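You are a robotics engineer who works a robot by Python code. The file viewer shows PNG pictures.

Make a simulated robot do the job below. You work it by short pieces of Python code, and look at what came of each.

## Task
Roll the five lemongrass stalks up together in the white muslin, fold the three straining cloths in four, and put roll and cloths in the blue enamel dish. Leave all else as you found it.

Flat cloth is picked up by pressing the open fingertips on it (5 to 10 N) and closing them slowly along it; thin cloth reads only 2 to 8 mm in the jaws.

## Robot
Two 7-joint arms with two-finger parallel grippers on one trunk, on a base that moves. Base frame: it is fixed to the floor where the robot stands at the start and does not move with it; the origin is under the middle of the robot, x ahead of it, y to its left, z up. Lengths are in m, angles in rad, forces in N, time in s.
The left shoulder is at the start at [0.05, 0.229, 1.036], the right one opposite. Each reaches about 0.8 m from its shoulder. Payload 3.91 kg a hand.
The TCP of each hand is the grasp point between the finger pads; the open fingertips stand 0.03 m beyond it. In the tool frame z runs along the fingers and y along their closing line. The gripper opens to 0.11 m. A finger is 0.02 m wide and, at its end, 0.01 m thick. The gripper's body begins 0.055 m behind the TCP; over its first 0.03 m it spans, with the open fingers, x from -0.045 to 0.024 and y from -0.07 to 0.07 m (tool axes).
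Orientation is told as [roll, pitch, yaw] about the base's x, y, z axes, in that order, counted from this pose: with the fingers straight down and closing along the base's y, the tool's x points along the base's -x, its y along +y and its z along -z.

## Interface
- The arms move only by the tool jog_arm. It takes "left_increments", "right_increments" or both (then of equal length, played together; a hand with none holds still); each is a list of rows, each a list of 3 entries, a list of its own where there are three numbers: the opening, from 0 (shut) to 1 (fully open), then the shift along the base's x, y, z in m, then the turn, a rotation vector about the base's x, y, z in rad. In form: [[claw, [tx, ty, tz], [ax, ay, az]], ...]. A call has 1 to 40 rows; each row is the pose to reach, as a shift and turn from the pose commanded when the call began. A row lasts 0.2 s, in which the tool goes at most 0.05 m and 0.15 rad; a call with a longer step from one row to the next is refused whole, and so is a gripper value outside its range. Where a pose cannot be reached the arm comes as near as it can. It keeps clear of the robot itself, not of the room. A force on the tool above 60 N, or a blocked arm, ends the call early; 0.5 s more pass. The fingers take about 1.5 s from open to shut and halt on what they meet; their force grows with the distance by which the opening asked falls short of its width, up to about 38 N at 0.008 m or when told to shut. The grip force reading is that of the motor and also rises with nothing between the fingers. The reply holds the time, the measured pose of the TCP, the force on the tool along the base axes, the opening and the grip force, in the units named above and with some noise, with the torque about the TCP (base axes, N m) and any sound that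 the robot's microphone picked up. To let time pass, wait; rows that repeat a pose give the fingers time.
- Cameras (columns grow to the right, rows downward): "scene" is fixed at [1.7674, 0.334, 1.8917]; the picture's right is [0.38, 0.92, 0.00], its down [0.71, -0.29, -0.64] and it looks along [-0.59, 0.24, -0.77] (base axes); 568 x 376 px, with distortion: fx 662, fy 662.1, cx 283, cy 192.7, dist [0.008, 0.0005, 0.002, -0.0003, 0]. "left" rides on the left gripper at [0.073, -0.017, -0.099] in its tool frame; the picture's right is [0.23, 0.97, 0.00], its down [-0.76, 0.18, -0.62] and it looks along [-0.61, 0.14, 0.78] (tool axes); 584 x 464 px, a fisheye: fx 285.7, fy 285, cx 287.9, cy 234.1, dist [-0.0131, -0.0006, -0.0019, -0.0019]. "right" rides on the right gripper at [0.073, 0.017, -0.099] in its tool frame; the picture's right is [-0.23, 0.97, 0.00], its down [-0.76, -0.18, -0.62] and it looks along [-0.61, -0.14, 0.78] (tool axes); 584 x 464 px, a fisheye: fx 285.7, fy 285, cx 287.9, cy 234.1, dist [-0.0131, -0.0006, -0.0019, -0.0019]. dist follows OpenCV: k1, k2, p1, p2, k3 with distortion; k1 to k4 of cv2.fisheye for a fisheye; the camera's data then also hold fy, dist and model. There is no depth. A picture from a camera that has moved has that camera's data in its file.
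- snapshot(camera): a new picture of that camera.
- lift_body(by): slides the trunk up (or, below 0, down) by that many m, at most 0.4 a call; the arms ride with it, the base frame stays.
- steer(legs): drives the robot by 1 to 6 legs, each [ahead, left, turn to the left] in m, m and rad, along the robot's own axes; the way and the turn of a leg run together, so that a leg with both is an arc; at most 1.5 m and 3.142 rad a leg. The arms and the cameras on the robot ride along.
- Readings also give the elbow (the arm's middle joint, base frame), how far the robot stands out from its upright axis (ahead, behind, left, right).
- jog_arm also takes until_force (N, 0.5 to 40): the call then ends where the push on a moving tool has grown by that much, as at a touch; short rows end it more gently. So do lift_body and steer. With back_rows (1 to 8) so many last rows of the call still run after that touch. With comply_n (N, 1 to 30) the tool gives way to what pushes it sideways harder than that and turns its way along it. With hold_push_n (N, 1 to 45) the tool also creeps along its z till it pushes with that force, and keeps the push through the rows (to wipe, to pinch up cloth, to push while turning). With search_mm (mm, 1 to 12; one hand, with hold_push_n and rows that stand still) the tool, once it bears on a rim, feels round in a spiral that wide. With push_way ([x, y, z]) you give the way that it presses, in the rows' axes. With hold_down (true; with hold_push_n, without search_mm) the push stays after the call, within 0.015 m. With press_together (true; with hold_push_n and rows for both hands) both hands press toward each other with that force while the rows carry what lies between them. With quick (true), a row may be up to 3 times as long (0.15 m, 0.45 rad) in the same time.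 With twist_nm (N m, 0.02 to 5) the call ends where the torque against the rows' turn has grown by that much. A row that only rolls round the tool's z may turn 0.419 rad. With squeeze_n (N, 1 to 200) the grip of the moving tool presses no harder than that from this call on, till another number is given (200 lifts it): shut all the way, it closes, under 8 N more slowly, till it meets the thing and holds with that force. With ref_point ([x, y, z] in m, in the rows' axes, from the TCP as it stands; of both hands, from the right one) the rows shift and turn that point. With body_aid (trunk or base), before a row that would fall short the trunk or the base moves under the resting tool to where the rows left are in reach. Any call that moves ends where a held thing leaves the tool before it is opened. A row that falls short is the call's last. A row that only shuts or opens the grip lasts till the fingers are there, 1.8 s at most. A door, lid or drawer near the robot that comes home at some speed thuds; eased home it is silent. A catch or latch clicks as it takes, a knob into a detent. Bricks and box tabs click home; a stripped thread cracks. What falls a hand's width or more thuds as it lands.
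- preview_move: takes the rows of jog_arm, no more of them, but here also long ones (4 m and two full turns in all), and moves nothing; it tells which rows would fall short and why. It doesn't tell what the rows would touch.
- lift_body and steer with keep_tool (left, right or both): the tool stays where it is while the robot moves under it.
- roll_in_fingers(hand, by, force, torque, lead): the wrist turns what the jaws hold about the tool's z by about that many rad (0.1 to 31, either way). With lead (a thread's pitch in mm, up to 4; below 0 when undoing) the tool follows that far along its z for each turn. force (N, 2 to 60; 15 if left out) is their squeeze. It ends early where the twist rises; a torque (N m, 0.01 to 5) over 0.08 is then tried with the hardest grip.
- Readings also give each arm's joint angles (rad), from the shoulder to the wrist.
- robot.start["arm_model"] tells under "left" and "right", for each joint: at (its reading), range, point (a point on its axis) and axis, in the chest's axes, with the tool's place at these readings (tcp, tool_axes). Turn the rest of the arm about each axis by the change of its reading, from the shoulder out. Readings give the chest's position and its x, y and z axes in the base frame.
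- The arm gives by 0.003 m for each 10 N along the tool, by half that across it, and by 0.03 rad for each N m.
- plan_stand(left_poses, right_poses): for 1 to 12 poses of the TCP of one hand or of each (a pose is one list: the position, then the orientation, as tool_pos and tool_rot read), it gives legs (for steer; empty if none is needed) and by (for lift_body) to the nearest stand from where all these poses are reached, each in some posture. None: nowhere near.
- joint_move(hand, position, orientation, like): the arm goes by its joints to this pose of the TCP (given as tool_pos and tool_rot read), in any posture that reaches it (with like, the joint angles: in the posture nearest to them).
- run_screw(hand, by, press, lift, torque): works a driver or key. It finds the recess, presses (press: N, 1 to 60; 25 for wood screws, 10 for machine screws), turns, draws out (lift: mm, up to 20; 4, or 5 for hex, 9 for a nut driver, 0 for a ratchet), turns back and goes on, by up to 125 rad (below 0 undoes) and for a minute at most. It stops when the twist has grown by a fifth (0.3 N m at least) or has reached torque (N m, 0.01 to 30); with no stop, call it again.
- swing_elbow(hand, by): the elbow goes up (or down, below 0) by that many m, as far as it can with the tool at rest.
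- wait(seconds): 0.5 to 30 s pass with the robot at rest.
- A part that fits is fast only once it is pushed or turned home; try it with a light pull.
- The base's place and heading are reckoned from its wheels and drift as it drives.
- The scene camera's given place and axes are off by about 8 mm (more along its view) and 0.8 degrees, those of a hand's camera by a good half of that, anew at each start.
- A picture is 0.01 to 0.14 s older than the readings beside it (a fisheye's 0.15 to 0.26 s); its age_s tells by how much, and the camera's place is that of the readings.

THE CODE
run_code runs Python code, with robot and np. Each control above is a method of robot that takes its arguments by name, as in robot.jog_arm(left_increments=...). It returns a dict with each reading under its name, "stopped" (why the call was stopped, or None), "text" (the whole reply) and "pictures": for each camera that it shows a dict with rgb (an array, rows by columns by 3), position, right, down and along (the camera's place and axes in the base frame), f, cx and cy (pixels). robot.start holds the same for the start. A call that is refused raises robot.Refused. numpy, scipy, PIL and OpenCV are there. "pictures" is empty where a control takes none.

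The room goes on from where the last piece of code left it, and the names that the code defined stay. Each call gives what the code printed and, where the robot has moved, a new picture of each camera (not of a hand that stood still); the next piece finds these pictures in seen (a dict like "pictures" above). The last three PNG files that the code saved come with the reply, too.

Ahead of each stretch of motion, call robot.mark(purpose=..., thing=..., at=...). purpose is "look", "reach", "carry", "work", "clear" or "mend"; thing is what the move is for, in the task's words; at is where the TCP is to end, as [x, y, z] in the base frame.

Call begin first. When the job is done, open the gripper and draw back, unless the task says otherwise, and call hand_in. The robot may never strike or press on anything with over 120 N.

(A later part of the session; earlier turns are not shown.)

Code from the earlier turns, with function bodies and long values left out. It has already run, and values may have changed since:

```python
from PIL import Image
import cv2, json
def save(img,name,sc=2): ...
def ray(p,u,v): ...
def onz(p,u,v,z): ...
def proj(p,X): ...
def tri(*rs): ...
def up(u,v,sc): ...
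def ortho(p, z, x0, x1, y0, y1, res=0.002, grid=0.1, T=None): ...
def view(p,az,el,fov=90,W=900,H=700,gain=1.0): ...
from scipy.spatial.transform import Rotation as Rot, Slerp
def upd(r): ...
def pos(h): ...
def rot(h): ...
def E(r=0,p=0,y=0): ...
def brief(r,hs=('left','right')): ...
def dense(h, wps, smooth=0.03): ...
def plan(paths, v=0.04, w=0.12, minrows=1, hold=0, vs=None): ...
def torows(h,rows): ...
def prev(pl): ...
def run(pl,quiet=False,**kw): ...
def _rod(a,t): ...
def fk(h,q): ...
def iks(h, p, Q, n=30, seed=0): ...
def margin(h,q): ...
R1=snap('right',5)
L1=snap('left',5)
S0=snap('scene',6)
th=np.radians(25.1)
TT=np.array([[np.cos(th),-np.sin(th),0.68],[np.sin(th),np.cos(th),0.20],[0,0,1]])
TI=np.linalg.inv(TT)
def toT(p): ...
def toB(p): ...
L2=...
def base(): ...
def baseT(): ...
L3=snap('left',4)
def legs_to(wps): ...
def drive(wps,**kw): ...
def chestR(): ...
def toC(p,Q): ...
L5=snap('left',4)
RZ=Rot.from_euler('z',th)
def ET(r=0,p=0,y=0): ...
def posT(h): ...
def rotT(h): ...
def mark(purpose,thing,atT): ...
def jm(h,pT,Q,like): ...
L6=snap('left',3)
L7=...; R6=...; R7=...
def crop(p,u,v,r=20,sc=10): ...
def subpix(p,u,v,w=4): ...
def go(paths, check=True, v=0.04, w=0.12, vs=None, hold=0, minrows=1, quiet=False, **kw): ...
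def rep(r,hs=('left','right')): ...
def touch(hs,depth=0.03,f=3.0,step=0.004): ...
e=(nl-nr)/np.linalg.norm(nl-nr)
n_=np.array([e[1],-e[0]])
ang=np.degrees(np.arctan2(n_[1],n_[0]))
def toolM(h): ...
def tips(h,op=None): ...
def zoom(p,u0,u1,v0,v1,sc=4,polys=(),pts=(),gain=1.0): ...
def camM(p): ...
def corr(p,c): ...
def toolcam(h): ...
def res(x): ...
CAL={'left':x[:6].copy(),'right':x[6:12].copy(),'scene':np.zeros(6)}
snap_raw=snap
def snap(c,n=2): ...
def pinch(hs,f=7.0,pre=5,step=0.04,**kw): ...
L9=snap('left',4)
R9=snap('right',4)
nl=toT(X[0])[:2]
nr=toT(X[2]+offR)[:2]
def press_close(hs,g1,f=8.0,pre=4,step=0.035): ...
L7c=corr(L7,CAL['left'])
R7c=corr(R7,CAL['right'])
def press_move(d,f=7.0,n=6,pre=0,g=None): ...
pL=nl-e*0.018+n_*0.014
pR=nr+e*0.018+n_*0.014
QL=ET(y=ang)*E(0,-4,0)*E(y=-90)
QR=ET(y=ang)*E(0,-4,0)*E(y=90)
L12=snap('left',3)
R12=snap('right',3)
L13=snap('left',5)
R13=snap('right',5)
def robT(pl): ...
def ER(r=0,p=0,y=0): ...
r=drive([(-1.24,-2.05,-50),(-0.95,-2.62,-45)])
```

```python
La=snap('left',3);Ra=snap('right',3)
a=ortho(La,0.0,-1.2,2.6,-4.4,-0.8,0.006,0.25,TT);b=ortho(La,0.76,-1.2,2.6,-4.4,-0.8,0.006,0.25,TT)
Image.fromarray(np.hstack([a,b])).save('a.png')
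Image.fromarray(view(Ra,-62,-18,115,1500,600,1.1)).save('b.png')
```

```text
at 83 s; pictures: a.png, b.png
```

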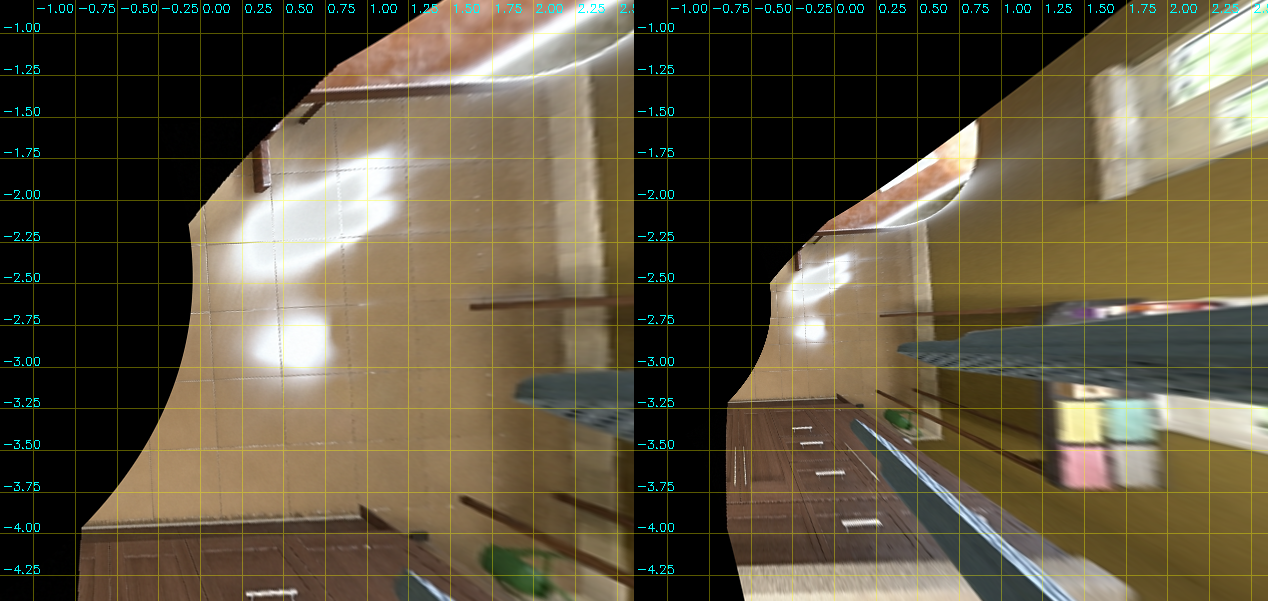

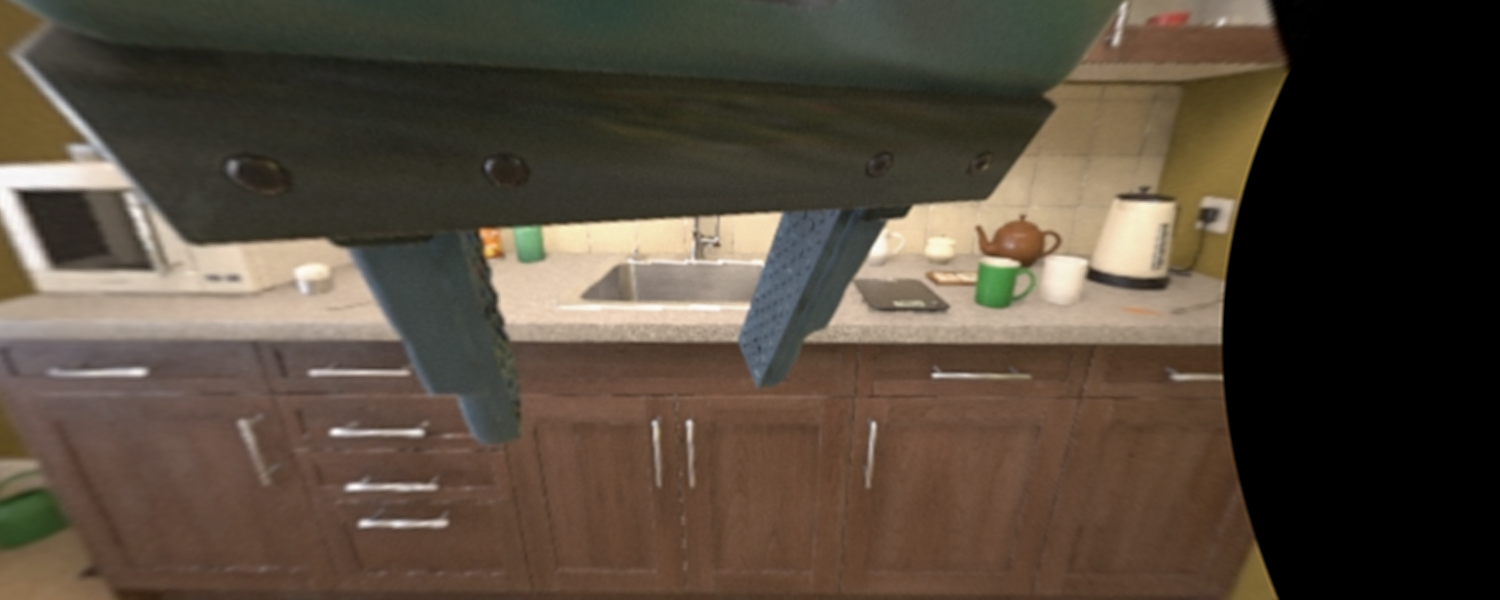

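```python
mark('reach','the lemongrass stalks',[1.0,-2.3,1.2])
r=drive([(-0.45,-2.72,0),(0.62,-2.62,22)])
La=snap('left',3);Ra=snap('right',3)
a=ortho(La,0.0,0,2.6,-3.4,0.6,0.006,0.25,TT);b=ortho(Ra,0.70,1.1,2.4,-3.9,-2.3,0.0024,0.1,TT)
Image.fromarray(np.hstack([a[:660],b[:660]])).save('a.png')
Image.fromarray(view(Ra,10,-28,90,1200,700,1.1)).save('b.png')
```

```text
legs [[0.508, 0.084, 0.774], [1.076, -0.107, 0.384]]
t=91.4 stopped=None
  left [ 2.4667 -1.433   1.2094] [  0.  -33.1  61. ] F [0.0, 0.6, -0.4] open 0.0669 gf 0.1 elb [2.1391, -1.4131, 1.3311]
  right [ 2.7697 -1.6942  1.2094] [  0.1 -33.2  29.5] F [-0.1, 0.4, 0.3] open 0.0666 gf 0.0 elb [2.829, -2.0051, 1.3431]
base (array([ 0.5988, -2.5982]), np.float64(23.945187263198466)) [0.48, 0.3, 0.52, 0.51]
at 91 s; pictures: scene, right, left, a.png, b.png
```

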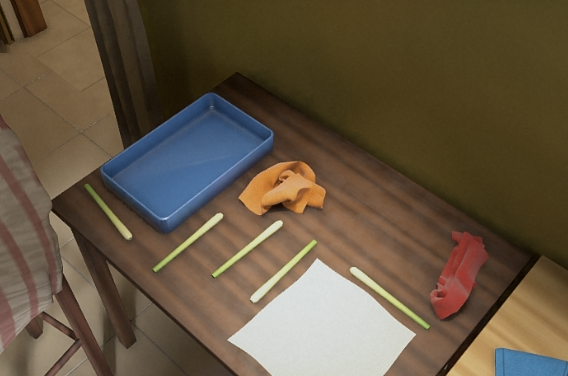

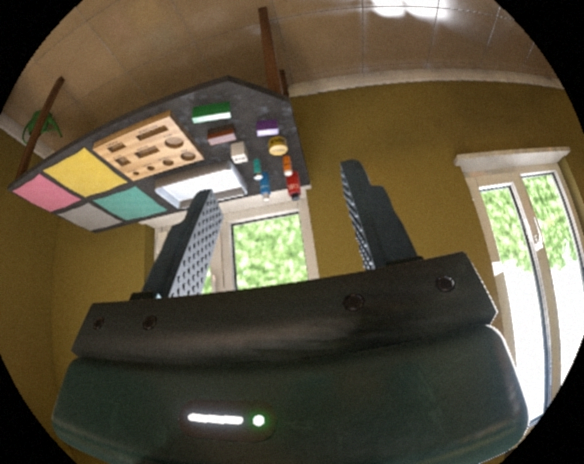

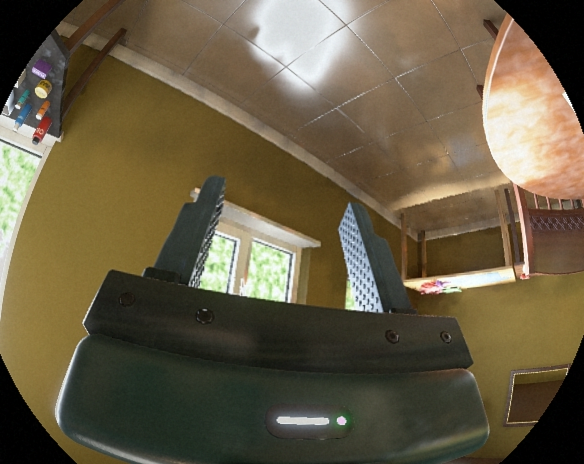

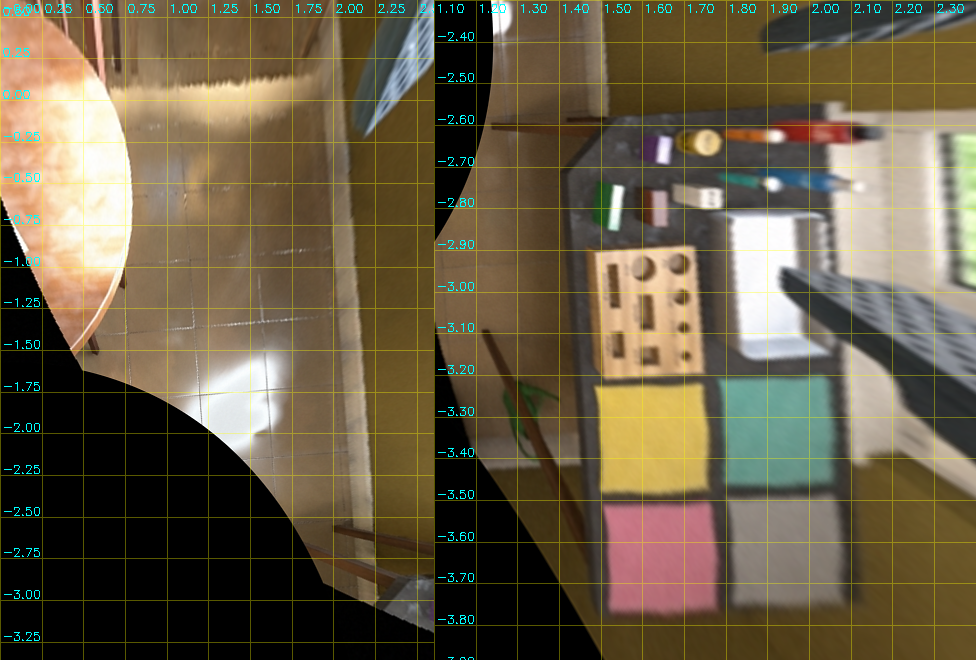

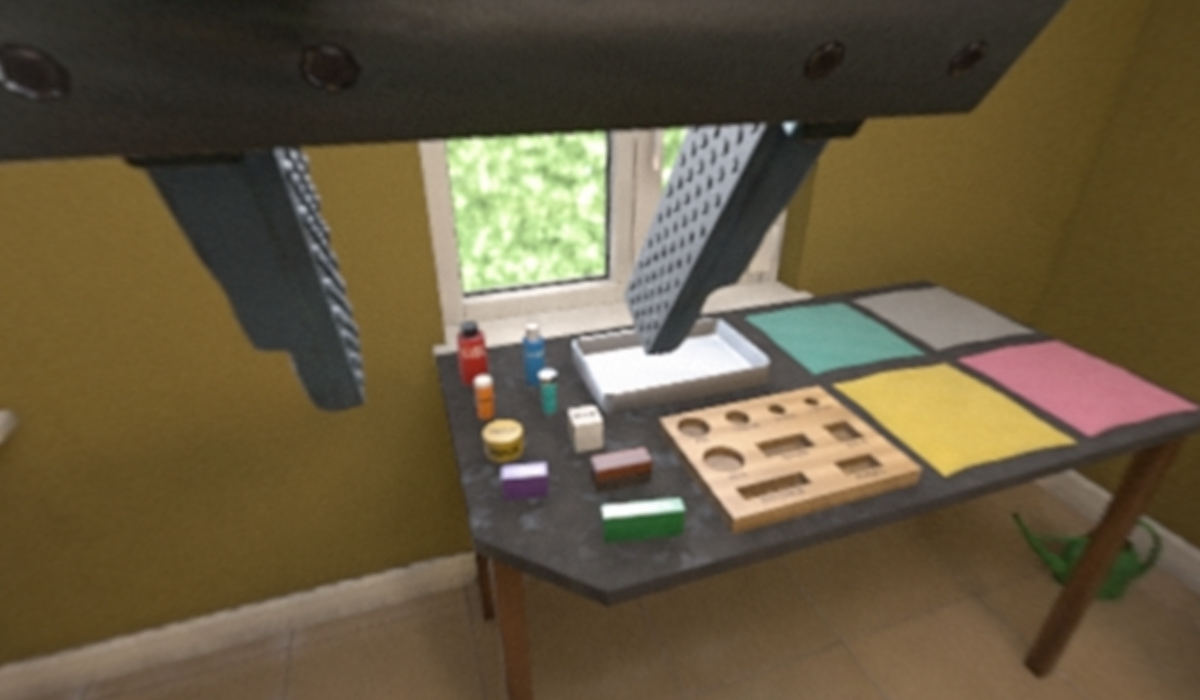

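```python
mark('reach','the lemongrass stalks',[1.0,-0.5,1.2])
r=drive([(1.18,-2.15,62),(1.36,-1.5,98),(1.25,-0.98,115)])
La=snap('left',4);Ra=snap('right',4)
a=ortho(La,0.72,-0.4,1.4,-1.0,0.9,0.0025,0.1,TT);b=ortho(Ra,0.74,0.5,2.3,-1.0,0.9,0.0025,0.1,TT)
Image.fromarray(np.hstack([a,b])).save('a.png')
a=ortho(La,0.0,-0.4,1.4,-1.0,0.9,0.0025,0.1,TT);b=ortho(Ra,0.0,0.5,2.3,-1.0,0.9,0.0025,0.1,TT)
Image.fromarray(np.hstack([a,b])).save('b.png')
```

```text
legs [[0.744, -0.07, 0.664], [0.683, -0.065, 0.628], [0.532, -0.042, 0.297]]
t=101.9 stopped=None
  left [ 1.7338 -0.0331  1.2091] [  0.  -33.  153.1] F [-0.5, 0.2, -0.3] open 0.0669 gf 0.1 elb [1.726, -0.3609, 1.3309]
  right [1.984  0.2794 1.2093] [  0.1 -33.2 121.6] F [0.2, -0.3, 0.5] open 0.0666 gf 0.0 elb [2.293, 0.3501, 1.343]
base (array([ 1.233 , -0.9709]), np.float64(116.13409649974793)) [0.48, 0.3, 0.52, 0.51]
at 102 s; pictures: scene, right, left, a.png, b.png
```

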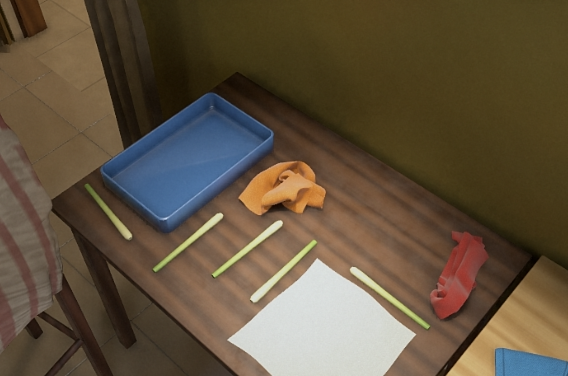

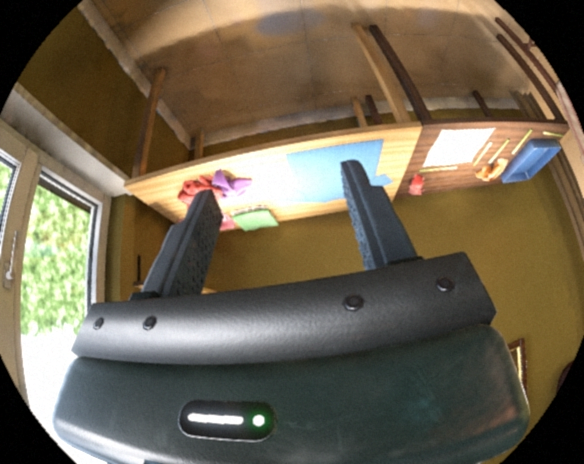

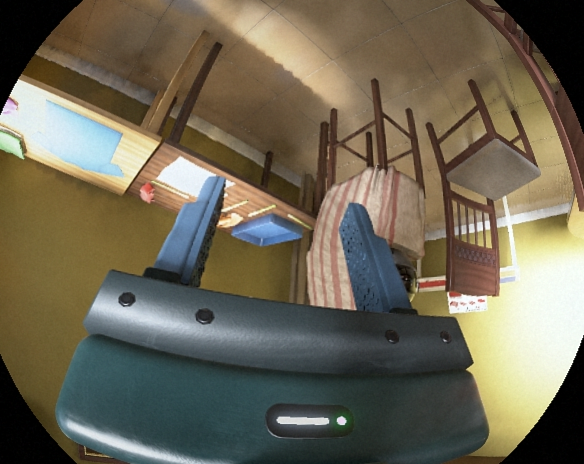

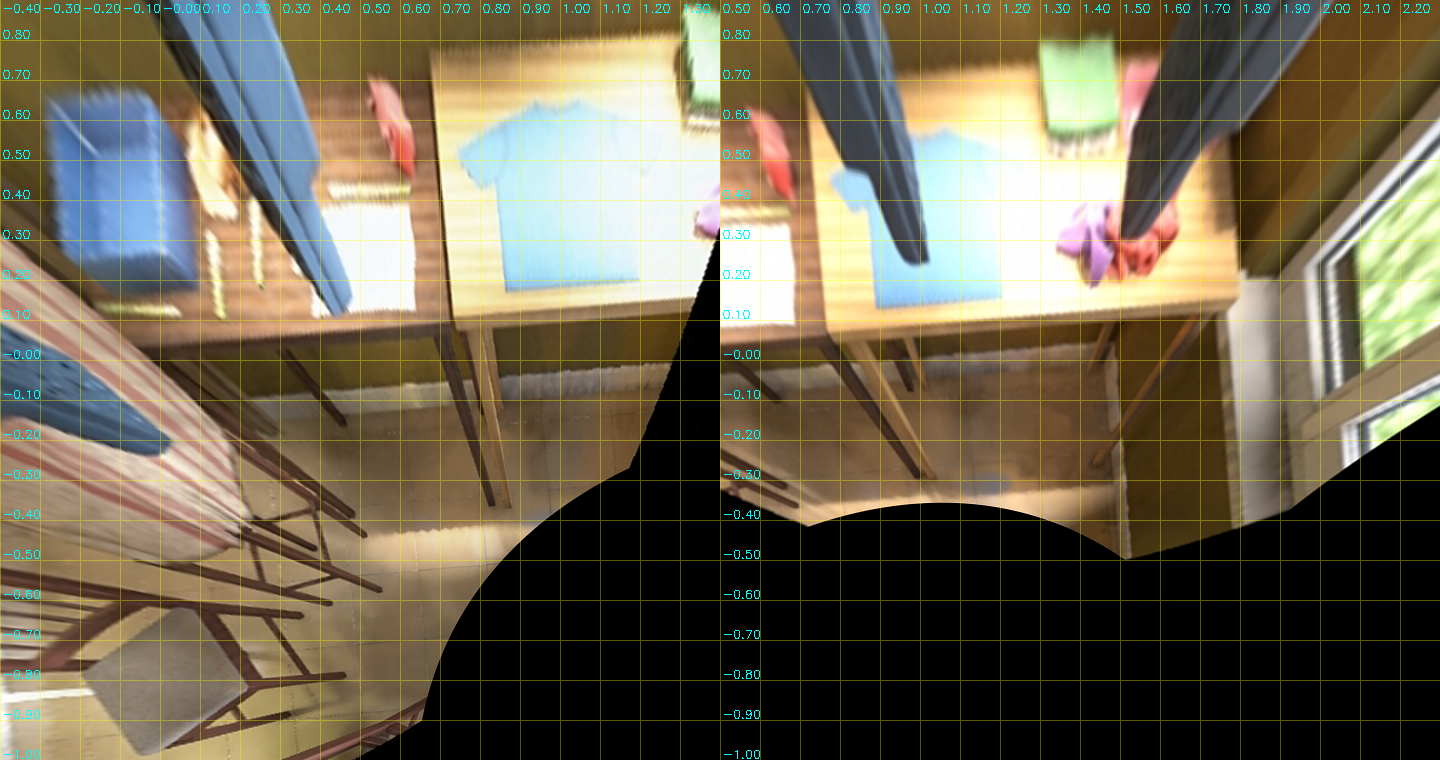

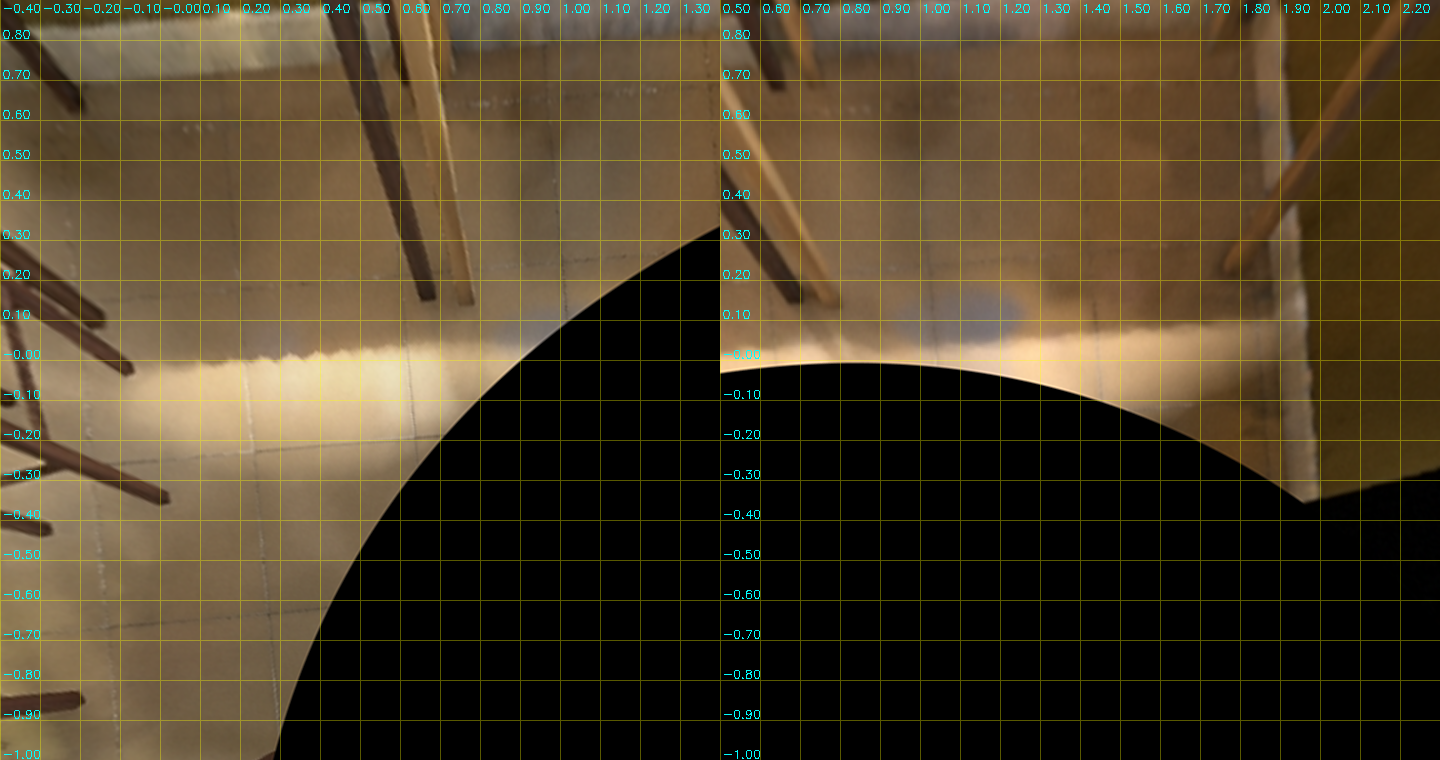

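```python
TT0=TT.copy();th0=th
def se2(a,x,y): return np.array([[np.cos(a),-np.sin(a),x],[np.sin(a),np.cos(a),y],[0,0,1]])
def setT(M):
    global TT,TI,th,RZ
    TT=M;TI=np.linalg.inv(M);th=np.arctan2(M[1,0],M[0,0]);RZ=Rot.from_euler('z',th)
def moved(p,M):
    q=dict(p);R3=np.eye(3);R3[:2,:2]=M[:2,:2]
    q['position']=R3@np.array(p['position'])+[M[0,2],M[1,2],0]
    for k in('right','down','along'): q[k]=R3@np.array(p[k])
    return q
setT(TT0@se2(np.radians(4.2),-0.187,0.0425))
def old(p): return moved(p,TT@np.linalg.inv(TT0))
def snap(c,n=2):
    p=snap_raw(c,n); q=corr(p,CAL[c])
    if c=='scene': q=old(q)
    q['raw']=p; return q
print(baseT())
def box(u0,u1,v0,v1,z): return toB(np.array([[u0,v0,z],[u1,v0,z],[u1,v1,z],[u0,v1,z]]))
def seg(a,b,n=12): return toB(np.linspace(a,b,n))
def overlay(p,segs,sc=2):
    im=np.ascontiguousarray(cv2.resize(p['rgb'],None,fx=sc,fy=sc,interpolation=cv2.INTER_CUBIC))
    for S_ in segs:
        uv=proj(p,S_); ok=(np.abs(uv)<1200).all(1)
        if ok.sum()>1: cv2.polylines(im,[((uv[ok]+.5)*sc).round().astype(np.int32)],False,(255,0,0),1)
    return im
B_=[0.10,-0.10];C_=[0.18,-0.43]
segs=[seg([*B_,0],[*B_,1.22]),seg([*C_,0],[*C_,1.22]),seg([*B_,1.22],[*C_,1.22]),seg([*B_,1.0],[*C_,1.0]),seg([0,0,.715],[.9,0,.715])]
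Image.fromarray(overlay(La,segs)).save('a.png')
Image.fromarray(np.hstack([overlay(old(corr(L2,CAL['left'])),segs)[:600,:700],overlay(old(S0),segs)[:600,:500]])).save('b.png')
Image.fromarray(overlay(old(corr(L1,CAL['left'])),segs)).save('c.png')
```

```text
(array([ 1.3419, -1.1147]), np.float64(111.93409649974791))
at 102 s; pictures: a.png, b.png, c.png
```

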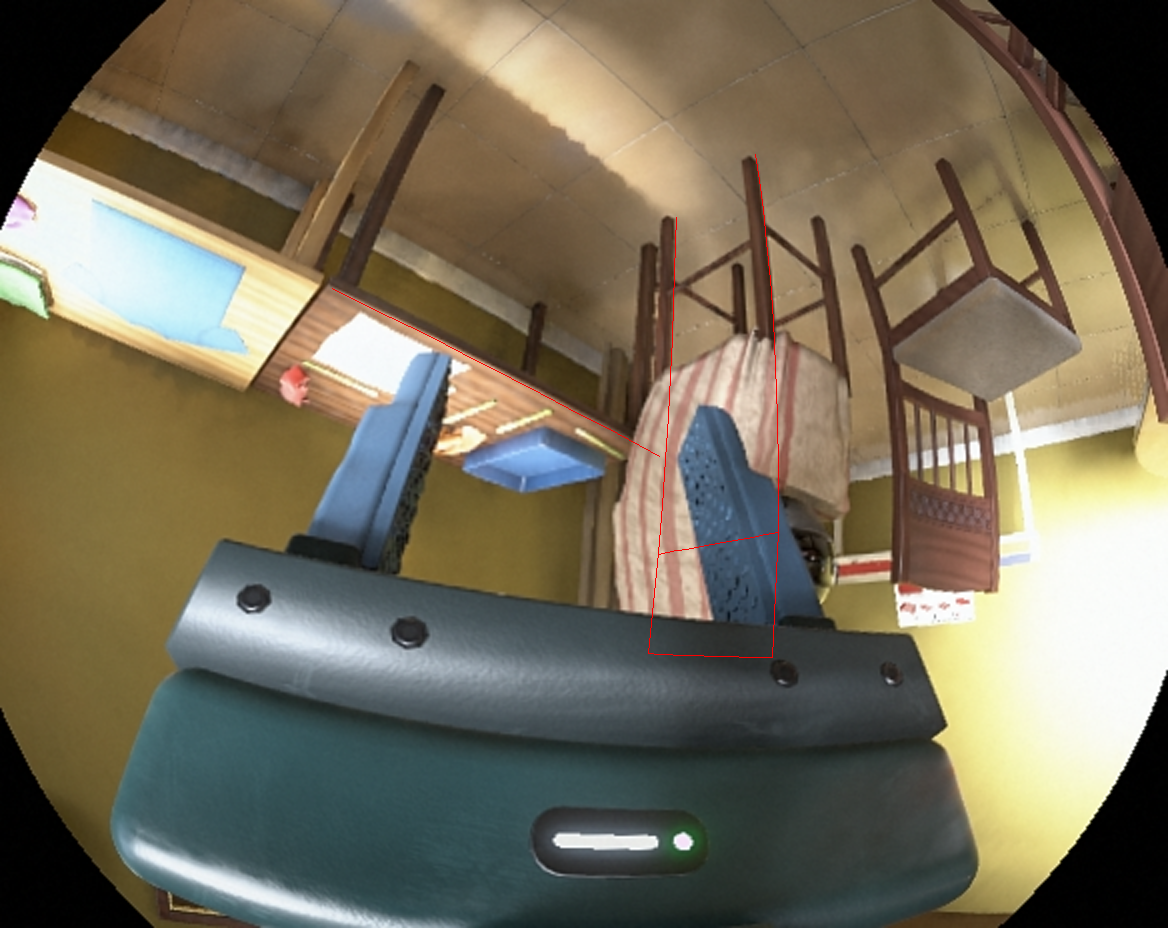

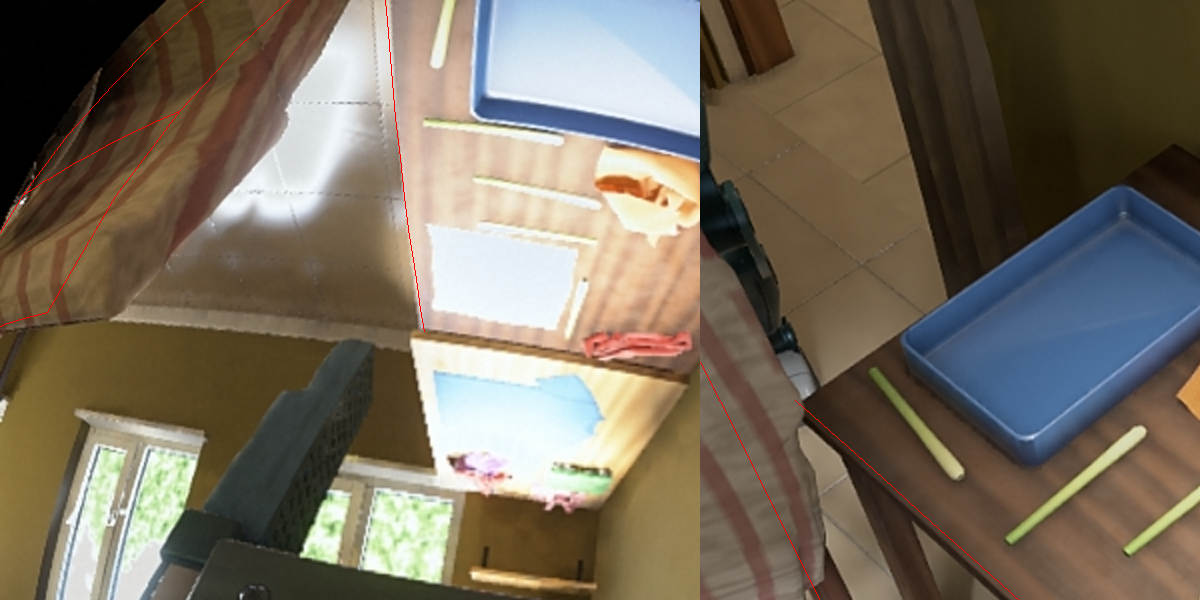

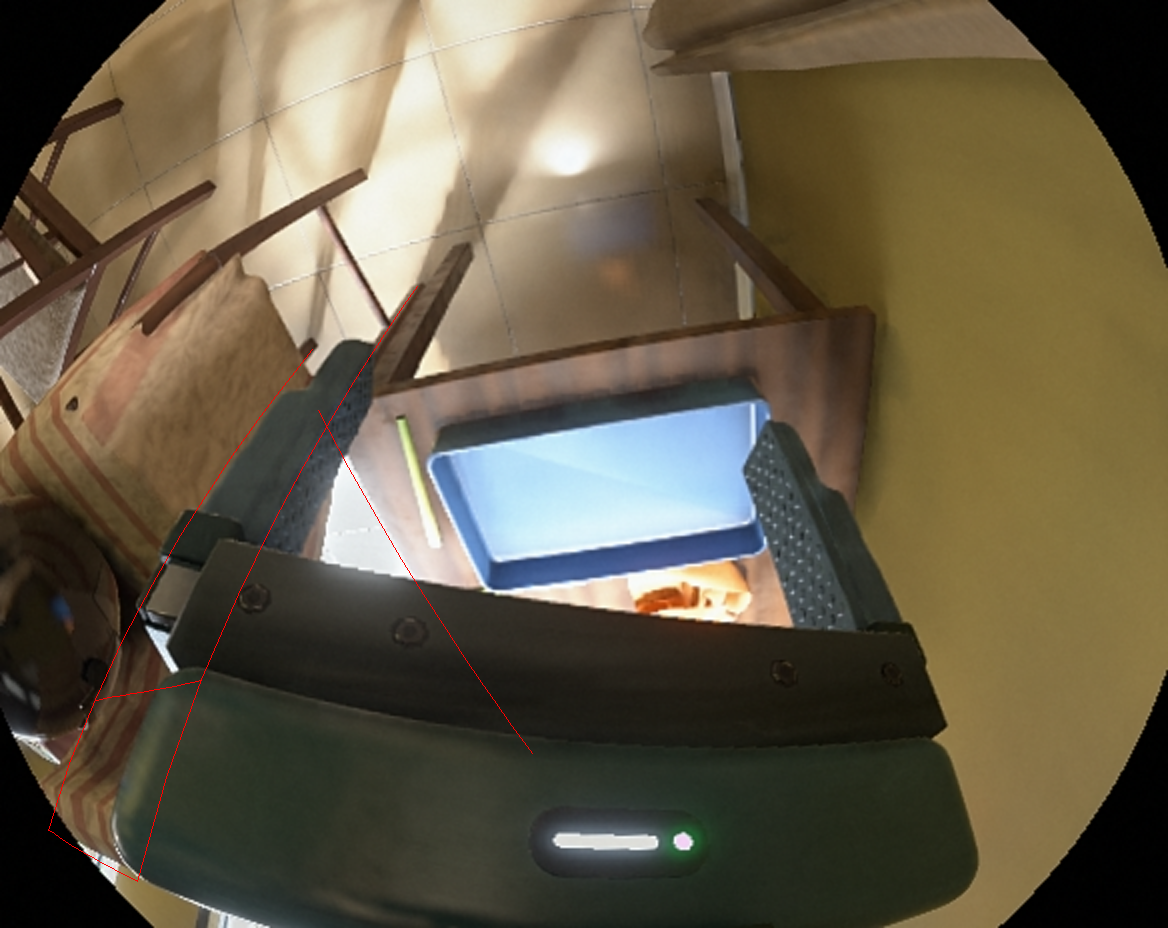

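```python
Image.fromarray(np.hstack([zoom(L7,0,200,0,300,3,gain=1.4),zoom(R7,384,584,0,300,3,gain=1.4)])).save('a.png')
Image.fromarray(np.hstack([zoom(L6,0,220,0,300,3,gain=1.4),zoom(R6,364,584,0,300,3,gain=1.4)])).save('b.png')
def rf(X,c=np.array([0.2487,-1.8425,0]),a=0.4535): return Rot.from_euler('z',-a).apply(X-c)
for nm,a,b in [('Lknee',(174,60),(412,152)),('Rknee',(167,160),(400,60)),('Rtoe',(171,118),None),('Lknee hub',(150,60),(428,155))]:
    if b: X_,e_=tri(ray(L7c,*a),ray(R7c,*b));print(nm,rf(X_),e_)
L6c=corr(L6,CAL['left']);R6c=corr(R6,CAL['right'])
for nm,a,b in [('Ltoe',(200,50),(383,103)),('Rtoe',(194,106),(375,47)),('pelvis',(53,158),(522,155)),('chest',(31,238),(545,232))]:
    X_,e_=tri(ray(L6c,*a),ray(R6c,*b));print(nm,rf(X_),e_)
```

```text
Lknee [0.1725 0.1359 0.3055] [0.00813073833708385, 0.008130738337083882]
Rknee [ 0.1912 -0.136   0.3433] [0.0003681600165970656, 0.00036816001659718123]
Lknee hub [0.1263 0.1379 0.3367] [0.0005270625835390171, 0.0005270625835388514]
Ltoe [ 0.0873  0.1334 -0.0501] [0.003855805728452936, 0.0038558057284531523]
Rtoe [ 0.0884 -0.133  -0.0498] [0.006239934602296656, 0.006239934602296771]
pelvis [ 0.0565 -0.0014  0.834 ] [0.0005000857315725332, 0.0005000857315726531]
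chest [ 0.1764 -0.0064  1.0302] [0.0002079730853304373, 0.0002079730853306598]
at 102 s; pictures: a.png, b.png
```

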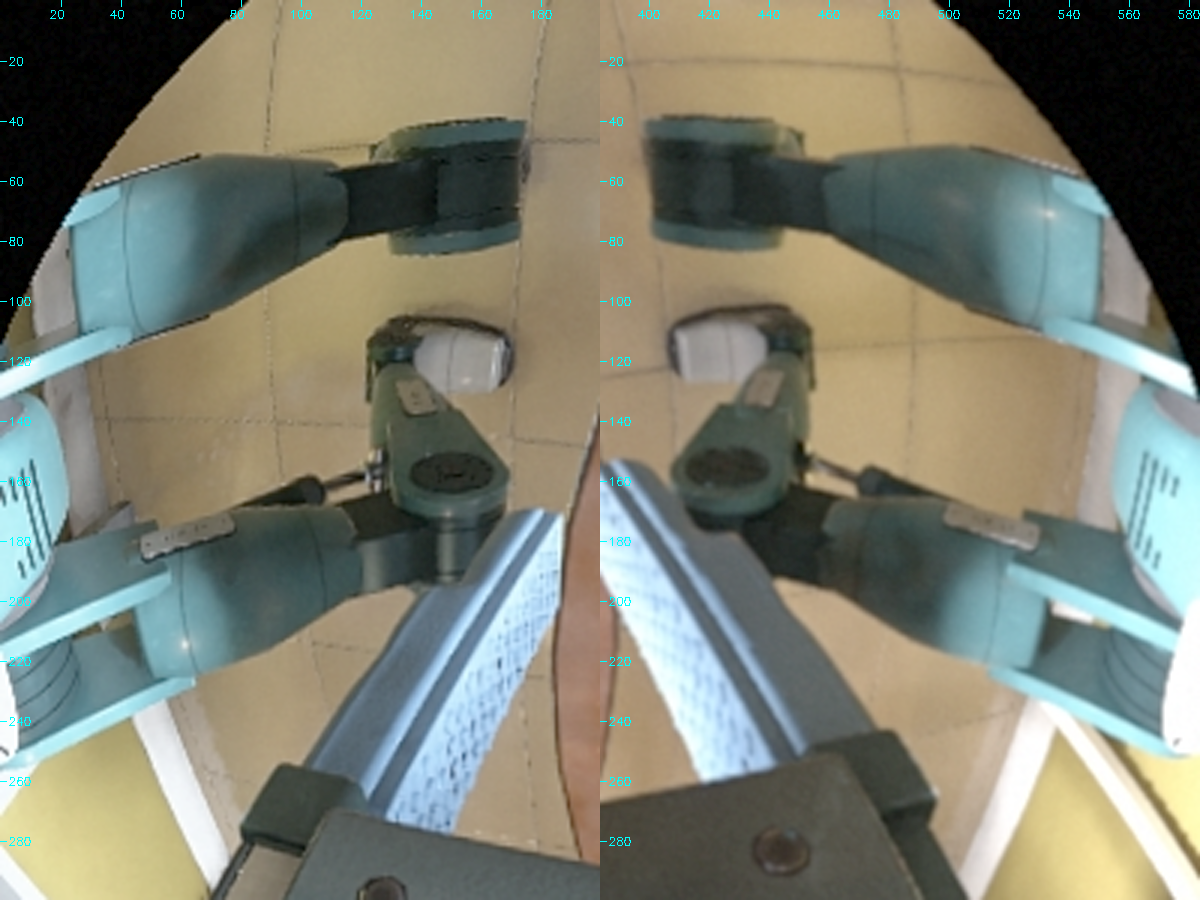

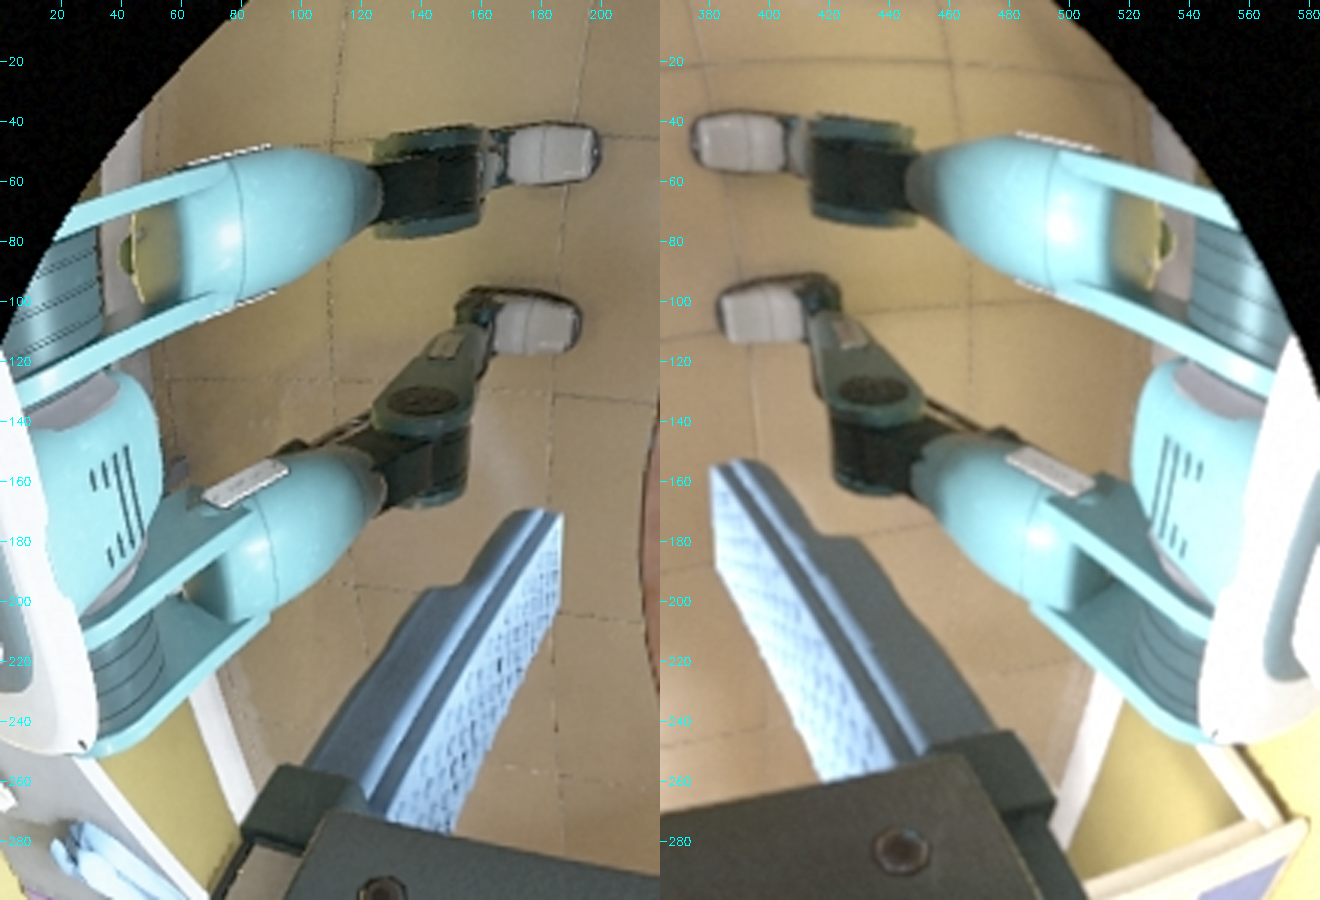

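```python
L5c=moved(corr(L5,CAL['left']),TT@np.linalg.inv(TT0@se2(np.radians(2.5),-0.05,0.03)))
ims=[]
for z in(0.95,1.12):
    row=[ortho(p,z,-0.3,0.6,-0.7,0.2,0.0025,0.1,TT) for p in(La,old(corr(L2,CAL['left'])),old(S0),L5c)]
    ims.append(np.hstack([q[:360,:360] for q in row]))
Image.fromarray(np.vstack(ims)).save('a.png')
S1=snap('scene',5)
Image.fromarray(ortho(S1,0.72,-0.05,0.95,-0.05,0.65,0.0007,0.05,TT)).save('b.png')
```

```text
at 102 s; pictures: a.png, b.png
```

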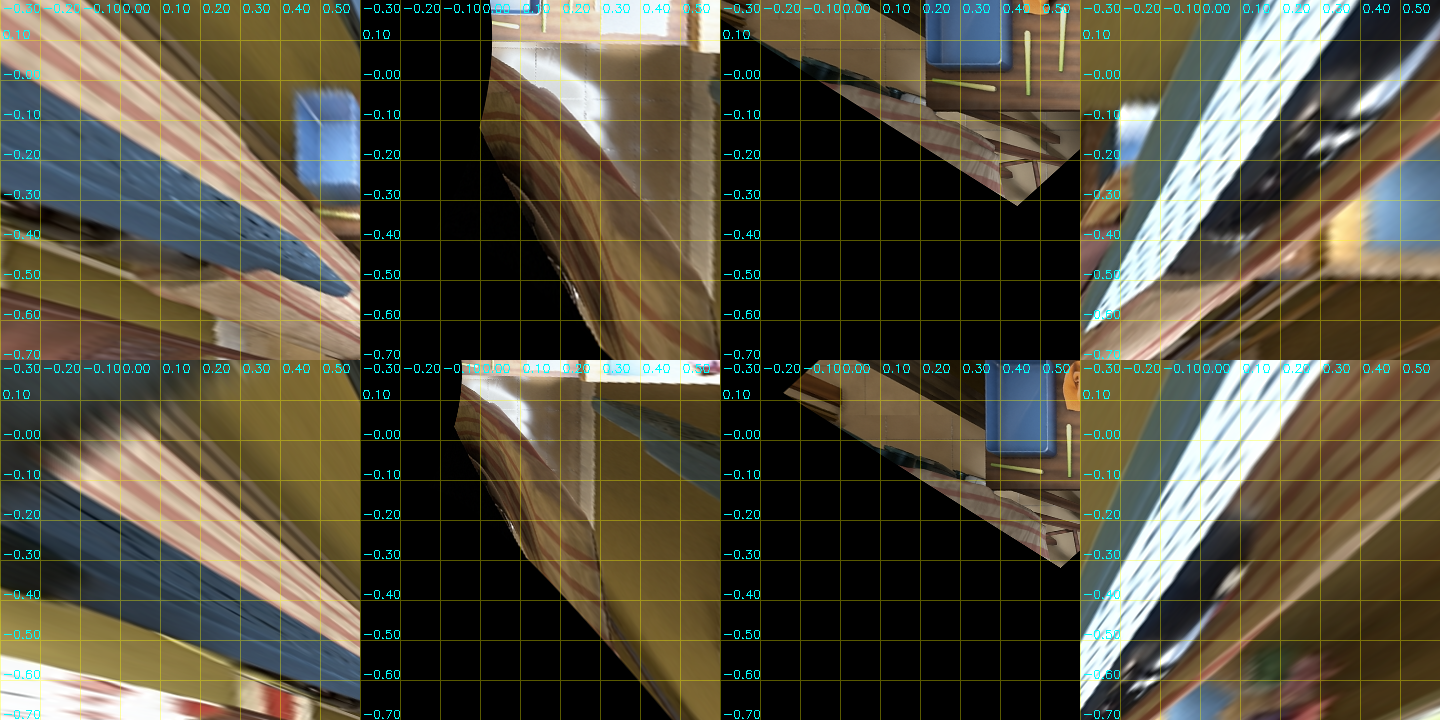

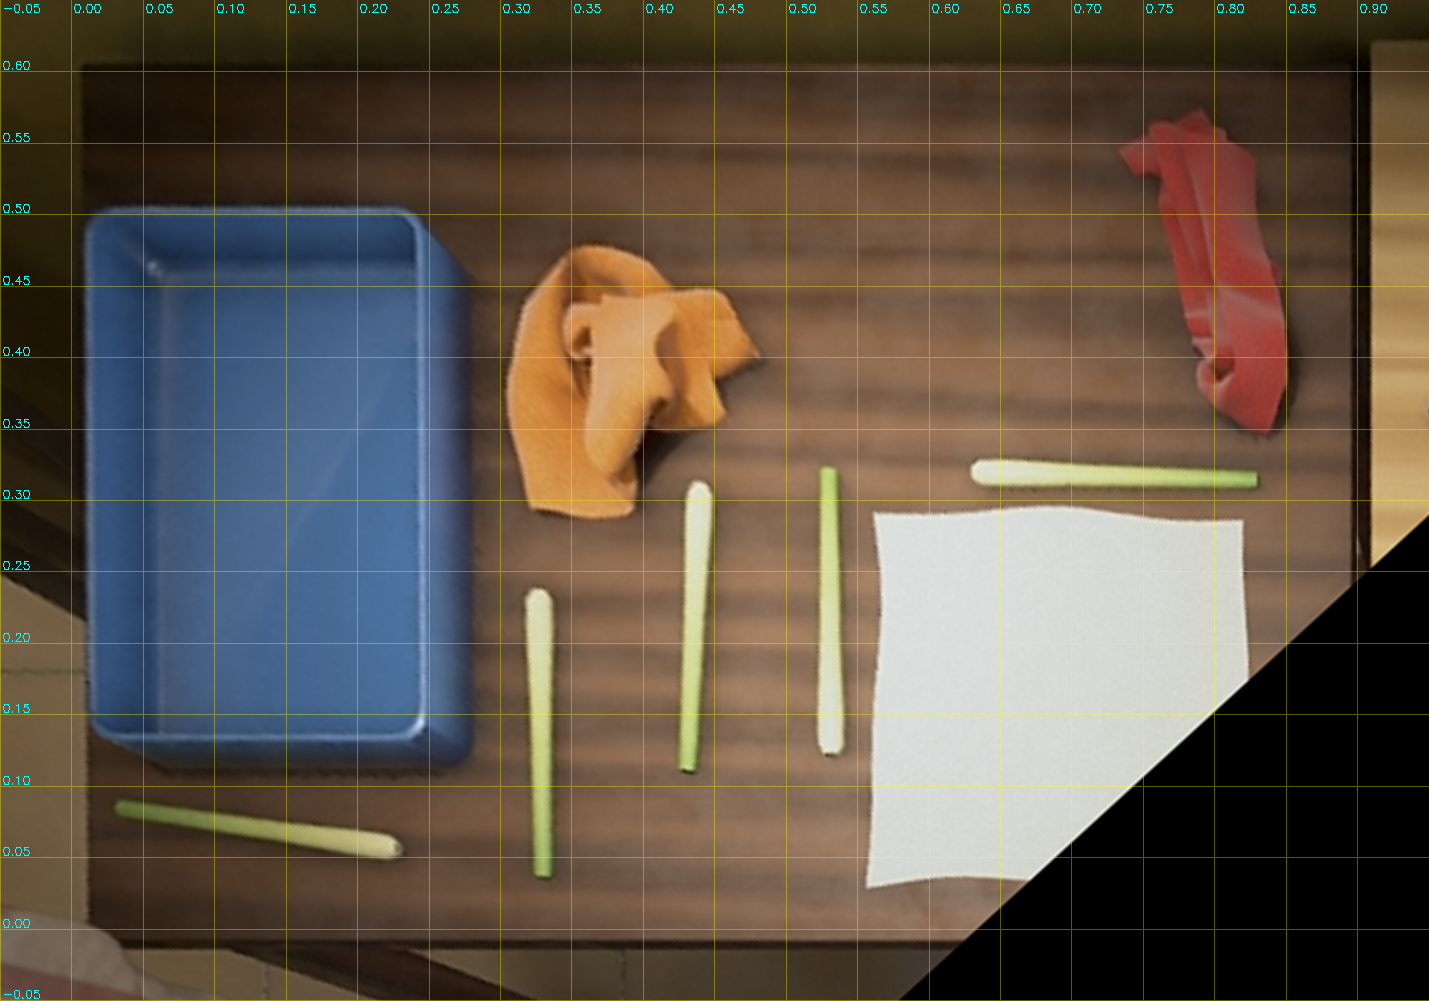

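```python
ims=[]
for z in(1.02,0.46):
    row=[ortho(p,z,0,1.2,-1.7,-0.5,0.0033,0.1,TT) for p in(La,old(corr(R1,CAL['right'])),old(corr(L3,CAL['left'])),L5c)]
    ims.append(np.hstack([q[:360,:360] for q in row]))
Image.fromarray(np.vstack(ims)).save('a.png')
print(toT(La['position']))
```

```text
[ 1.0726 -0.8658  1.2491]
at 102 s; pictures: a.png
```

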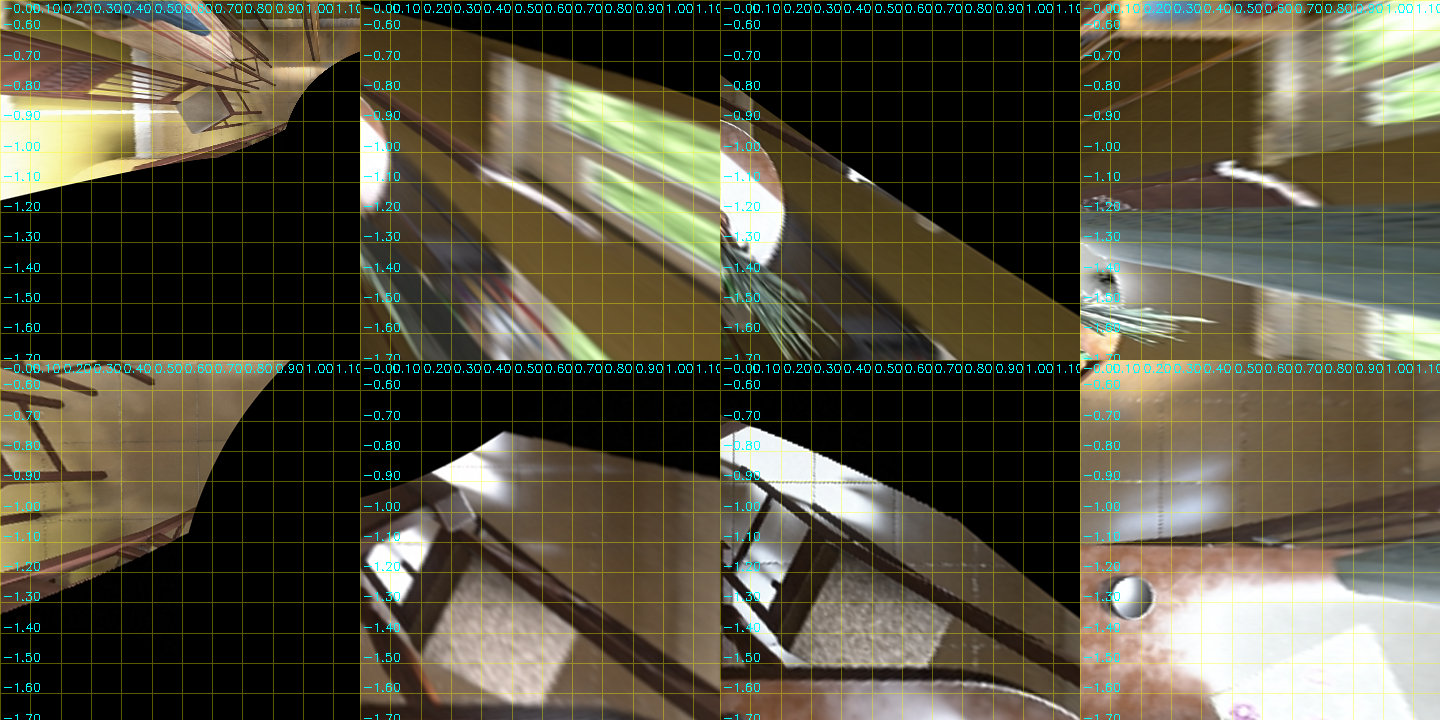

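```python
mark('reach','the lemongrass stalks',[0.56,0.1,1.2])
r=drive([(1.0,-0.66,100),(0.76,-0.35,90)])
La=snap('left',4);Ra=snap('right',4)
a=ortho(La,0.72,-0.05,0.95,-0.15,0.65,0.0013,0.1,TT);b=ortho(Ra,0.72,0.5,1.5,-0.15,0.65,0.0013,0.1,TT)
Image.fromarray(np.hstack([a,b])).save('a.png')
```

```text
legs [[0.532, 0.204, -0.208], [0.33, 0.212, -0.175]]
t=107.6 stopped=None
  left [0.9346 0.5133 1.2089] [  0.  -33.  131.4] F [-0.5, 0.3, -0.3] open 0.0669 gf 0.0 elb [0.8062, 0.212, 1.3311]
  right [1.2824 0.7108 1.2092] [  0.1 -33.2  99.9] F [-0.6, -0.6, 0.2] open 0.0666 gf 0.1 elb [1.596, 0.6619, 1.343]
base (array([ 0.761 , -0.3522]), np.float64(90.10440450526356)) [0.48, 0.3, 0.52, 0.51]
at 108 s; pictures: scene, right, left, a.png
```

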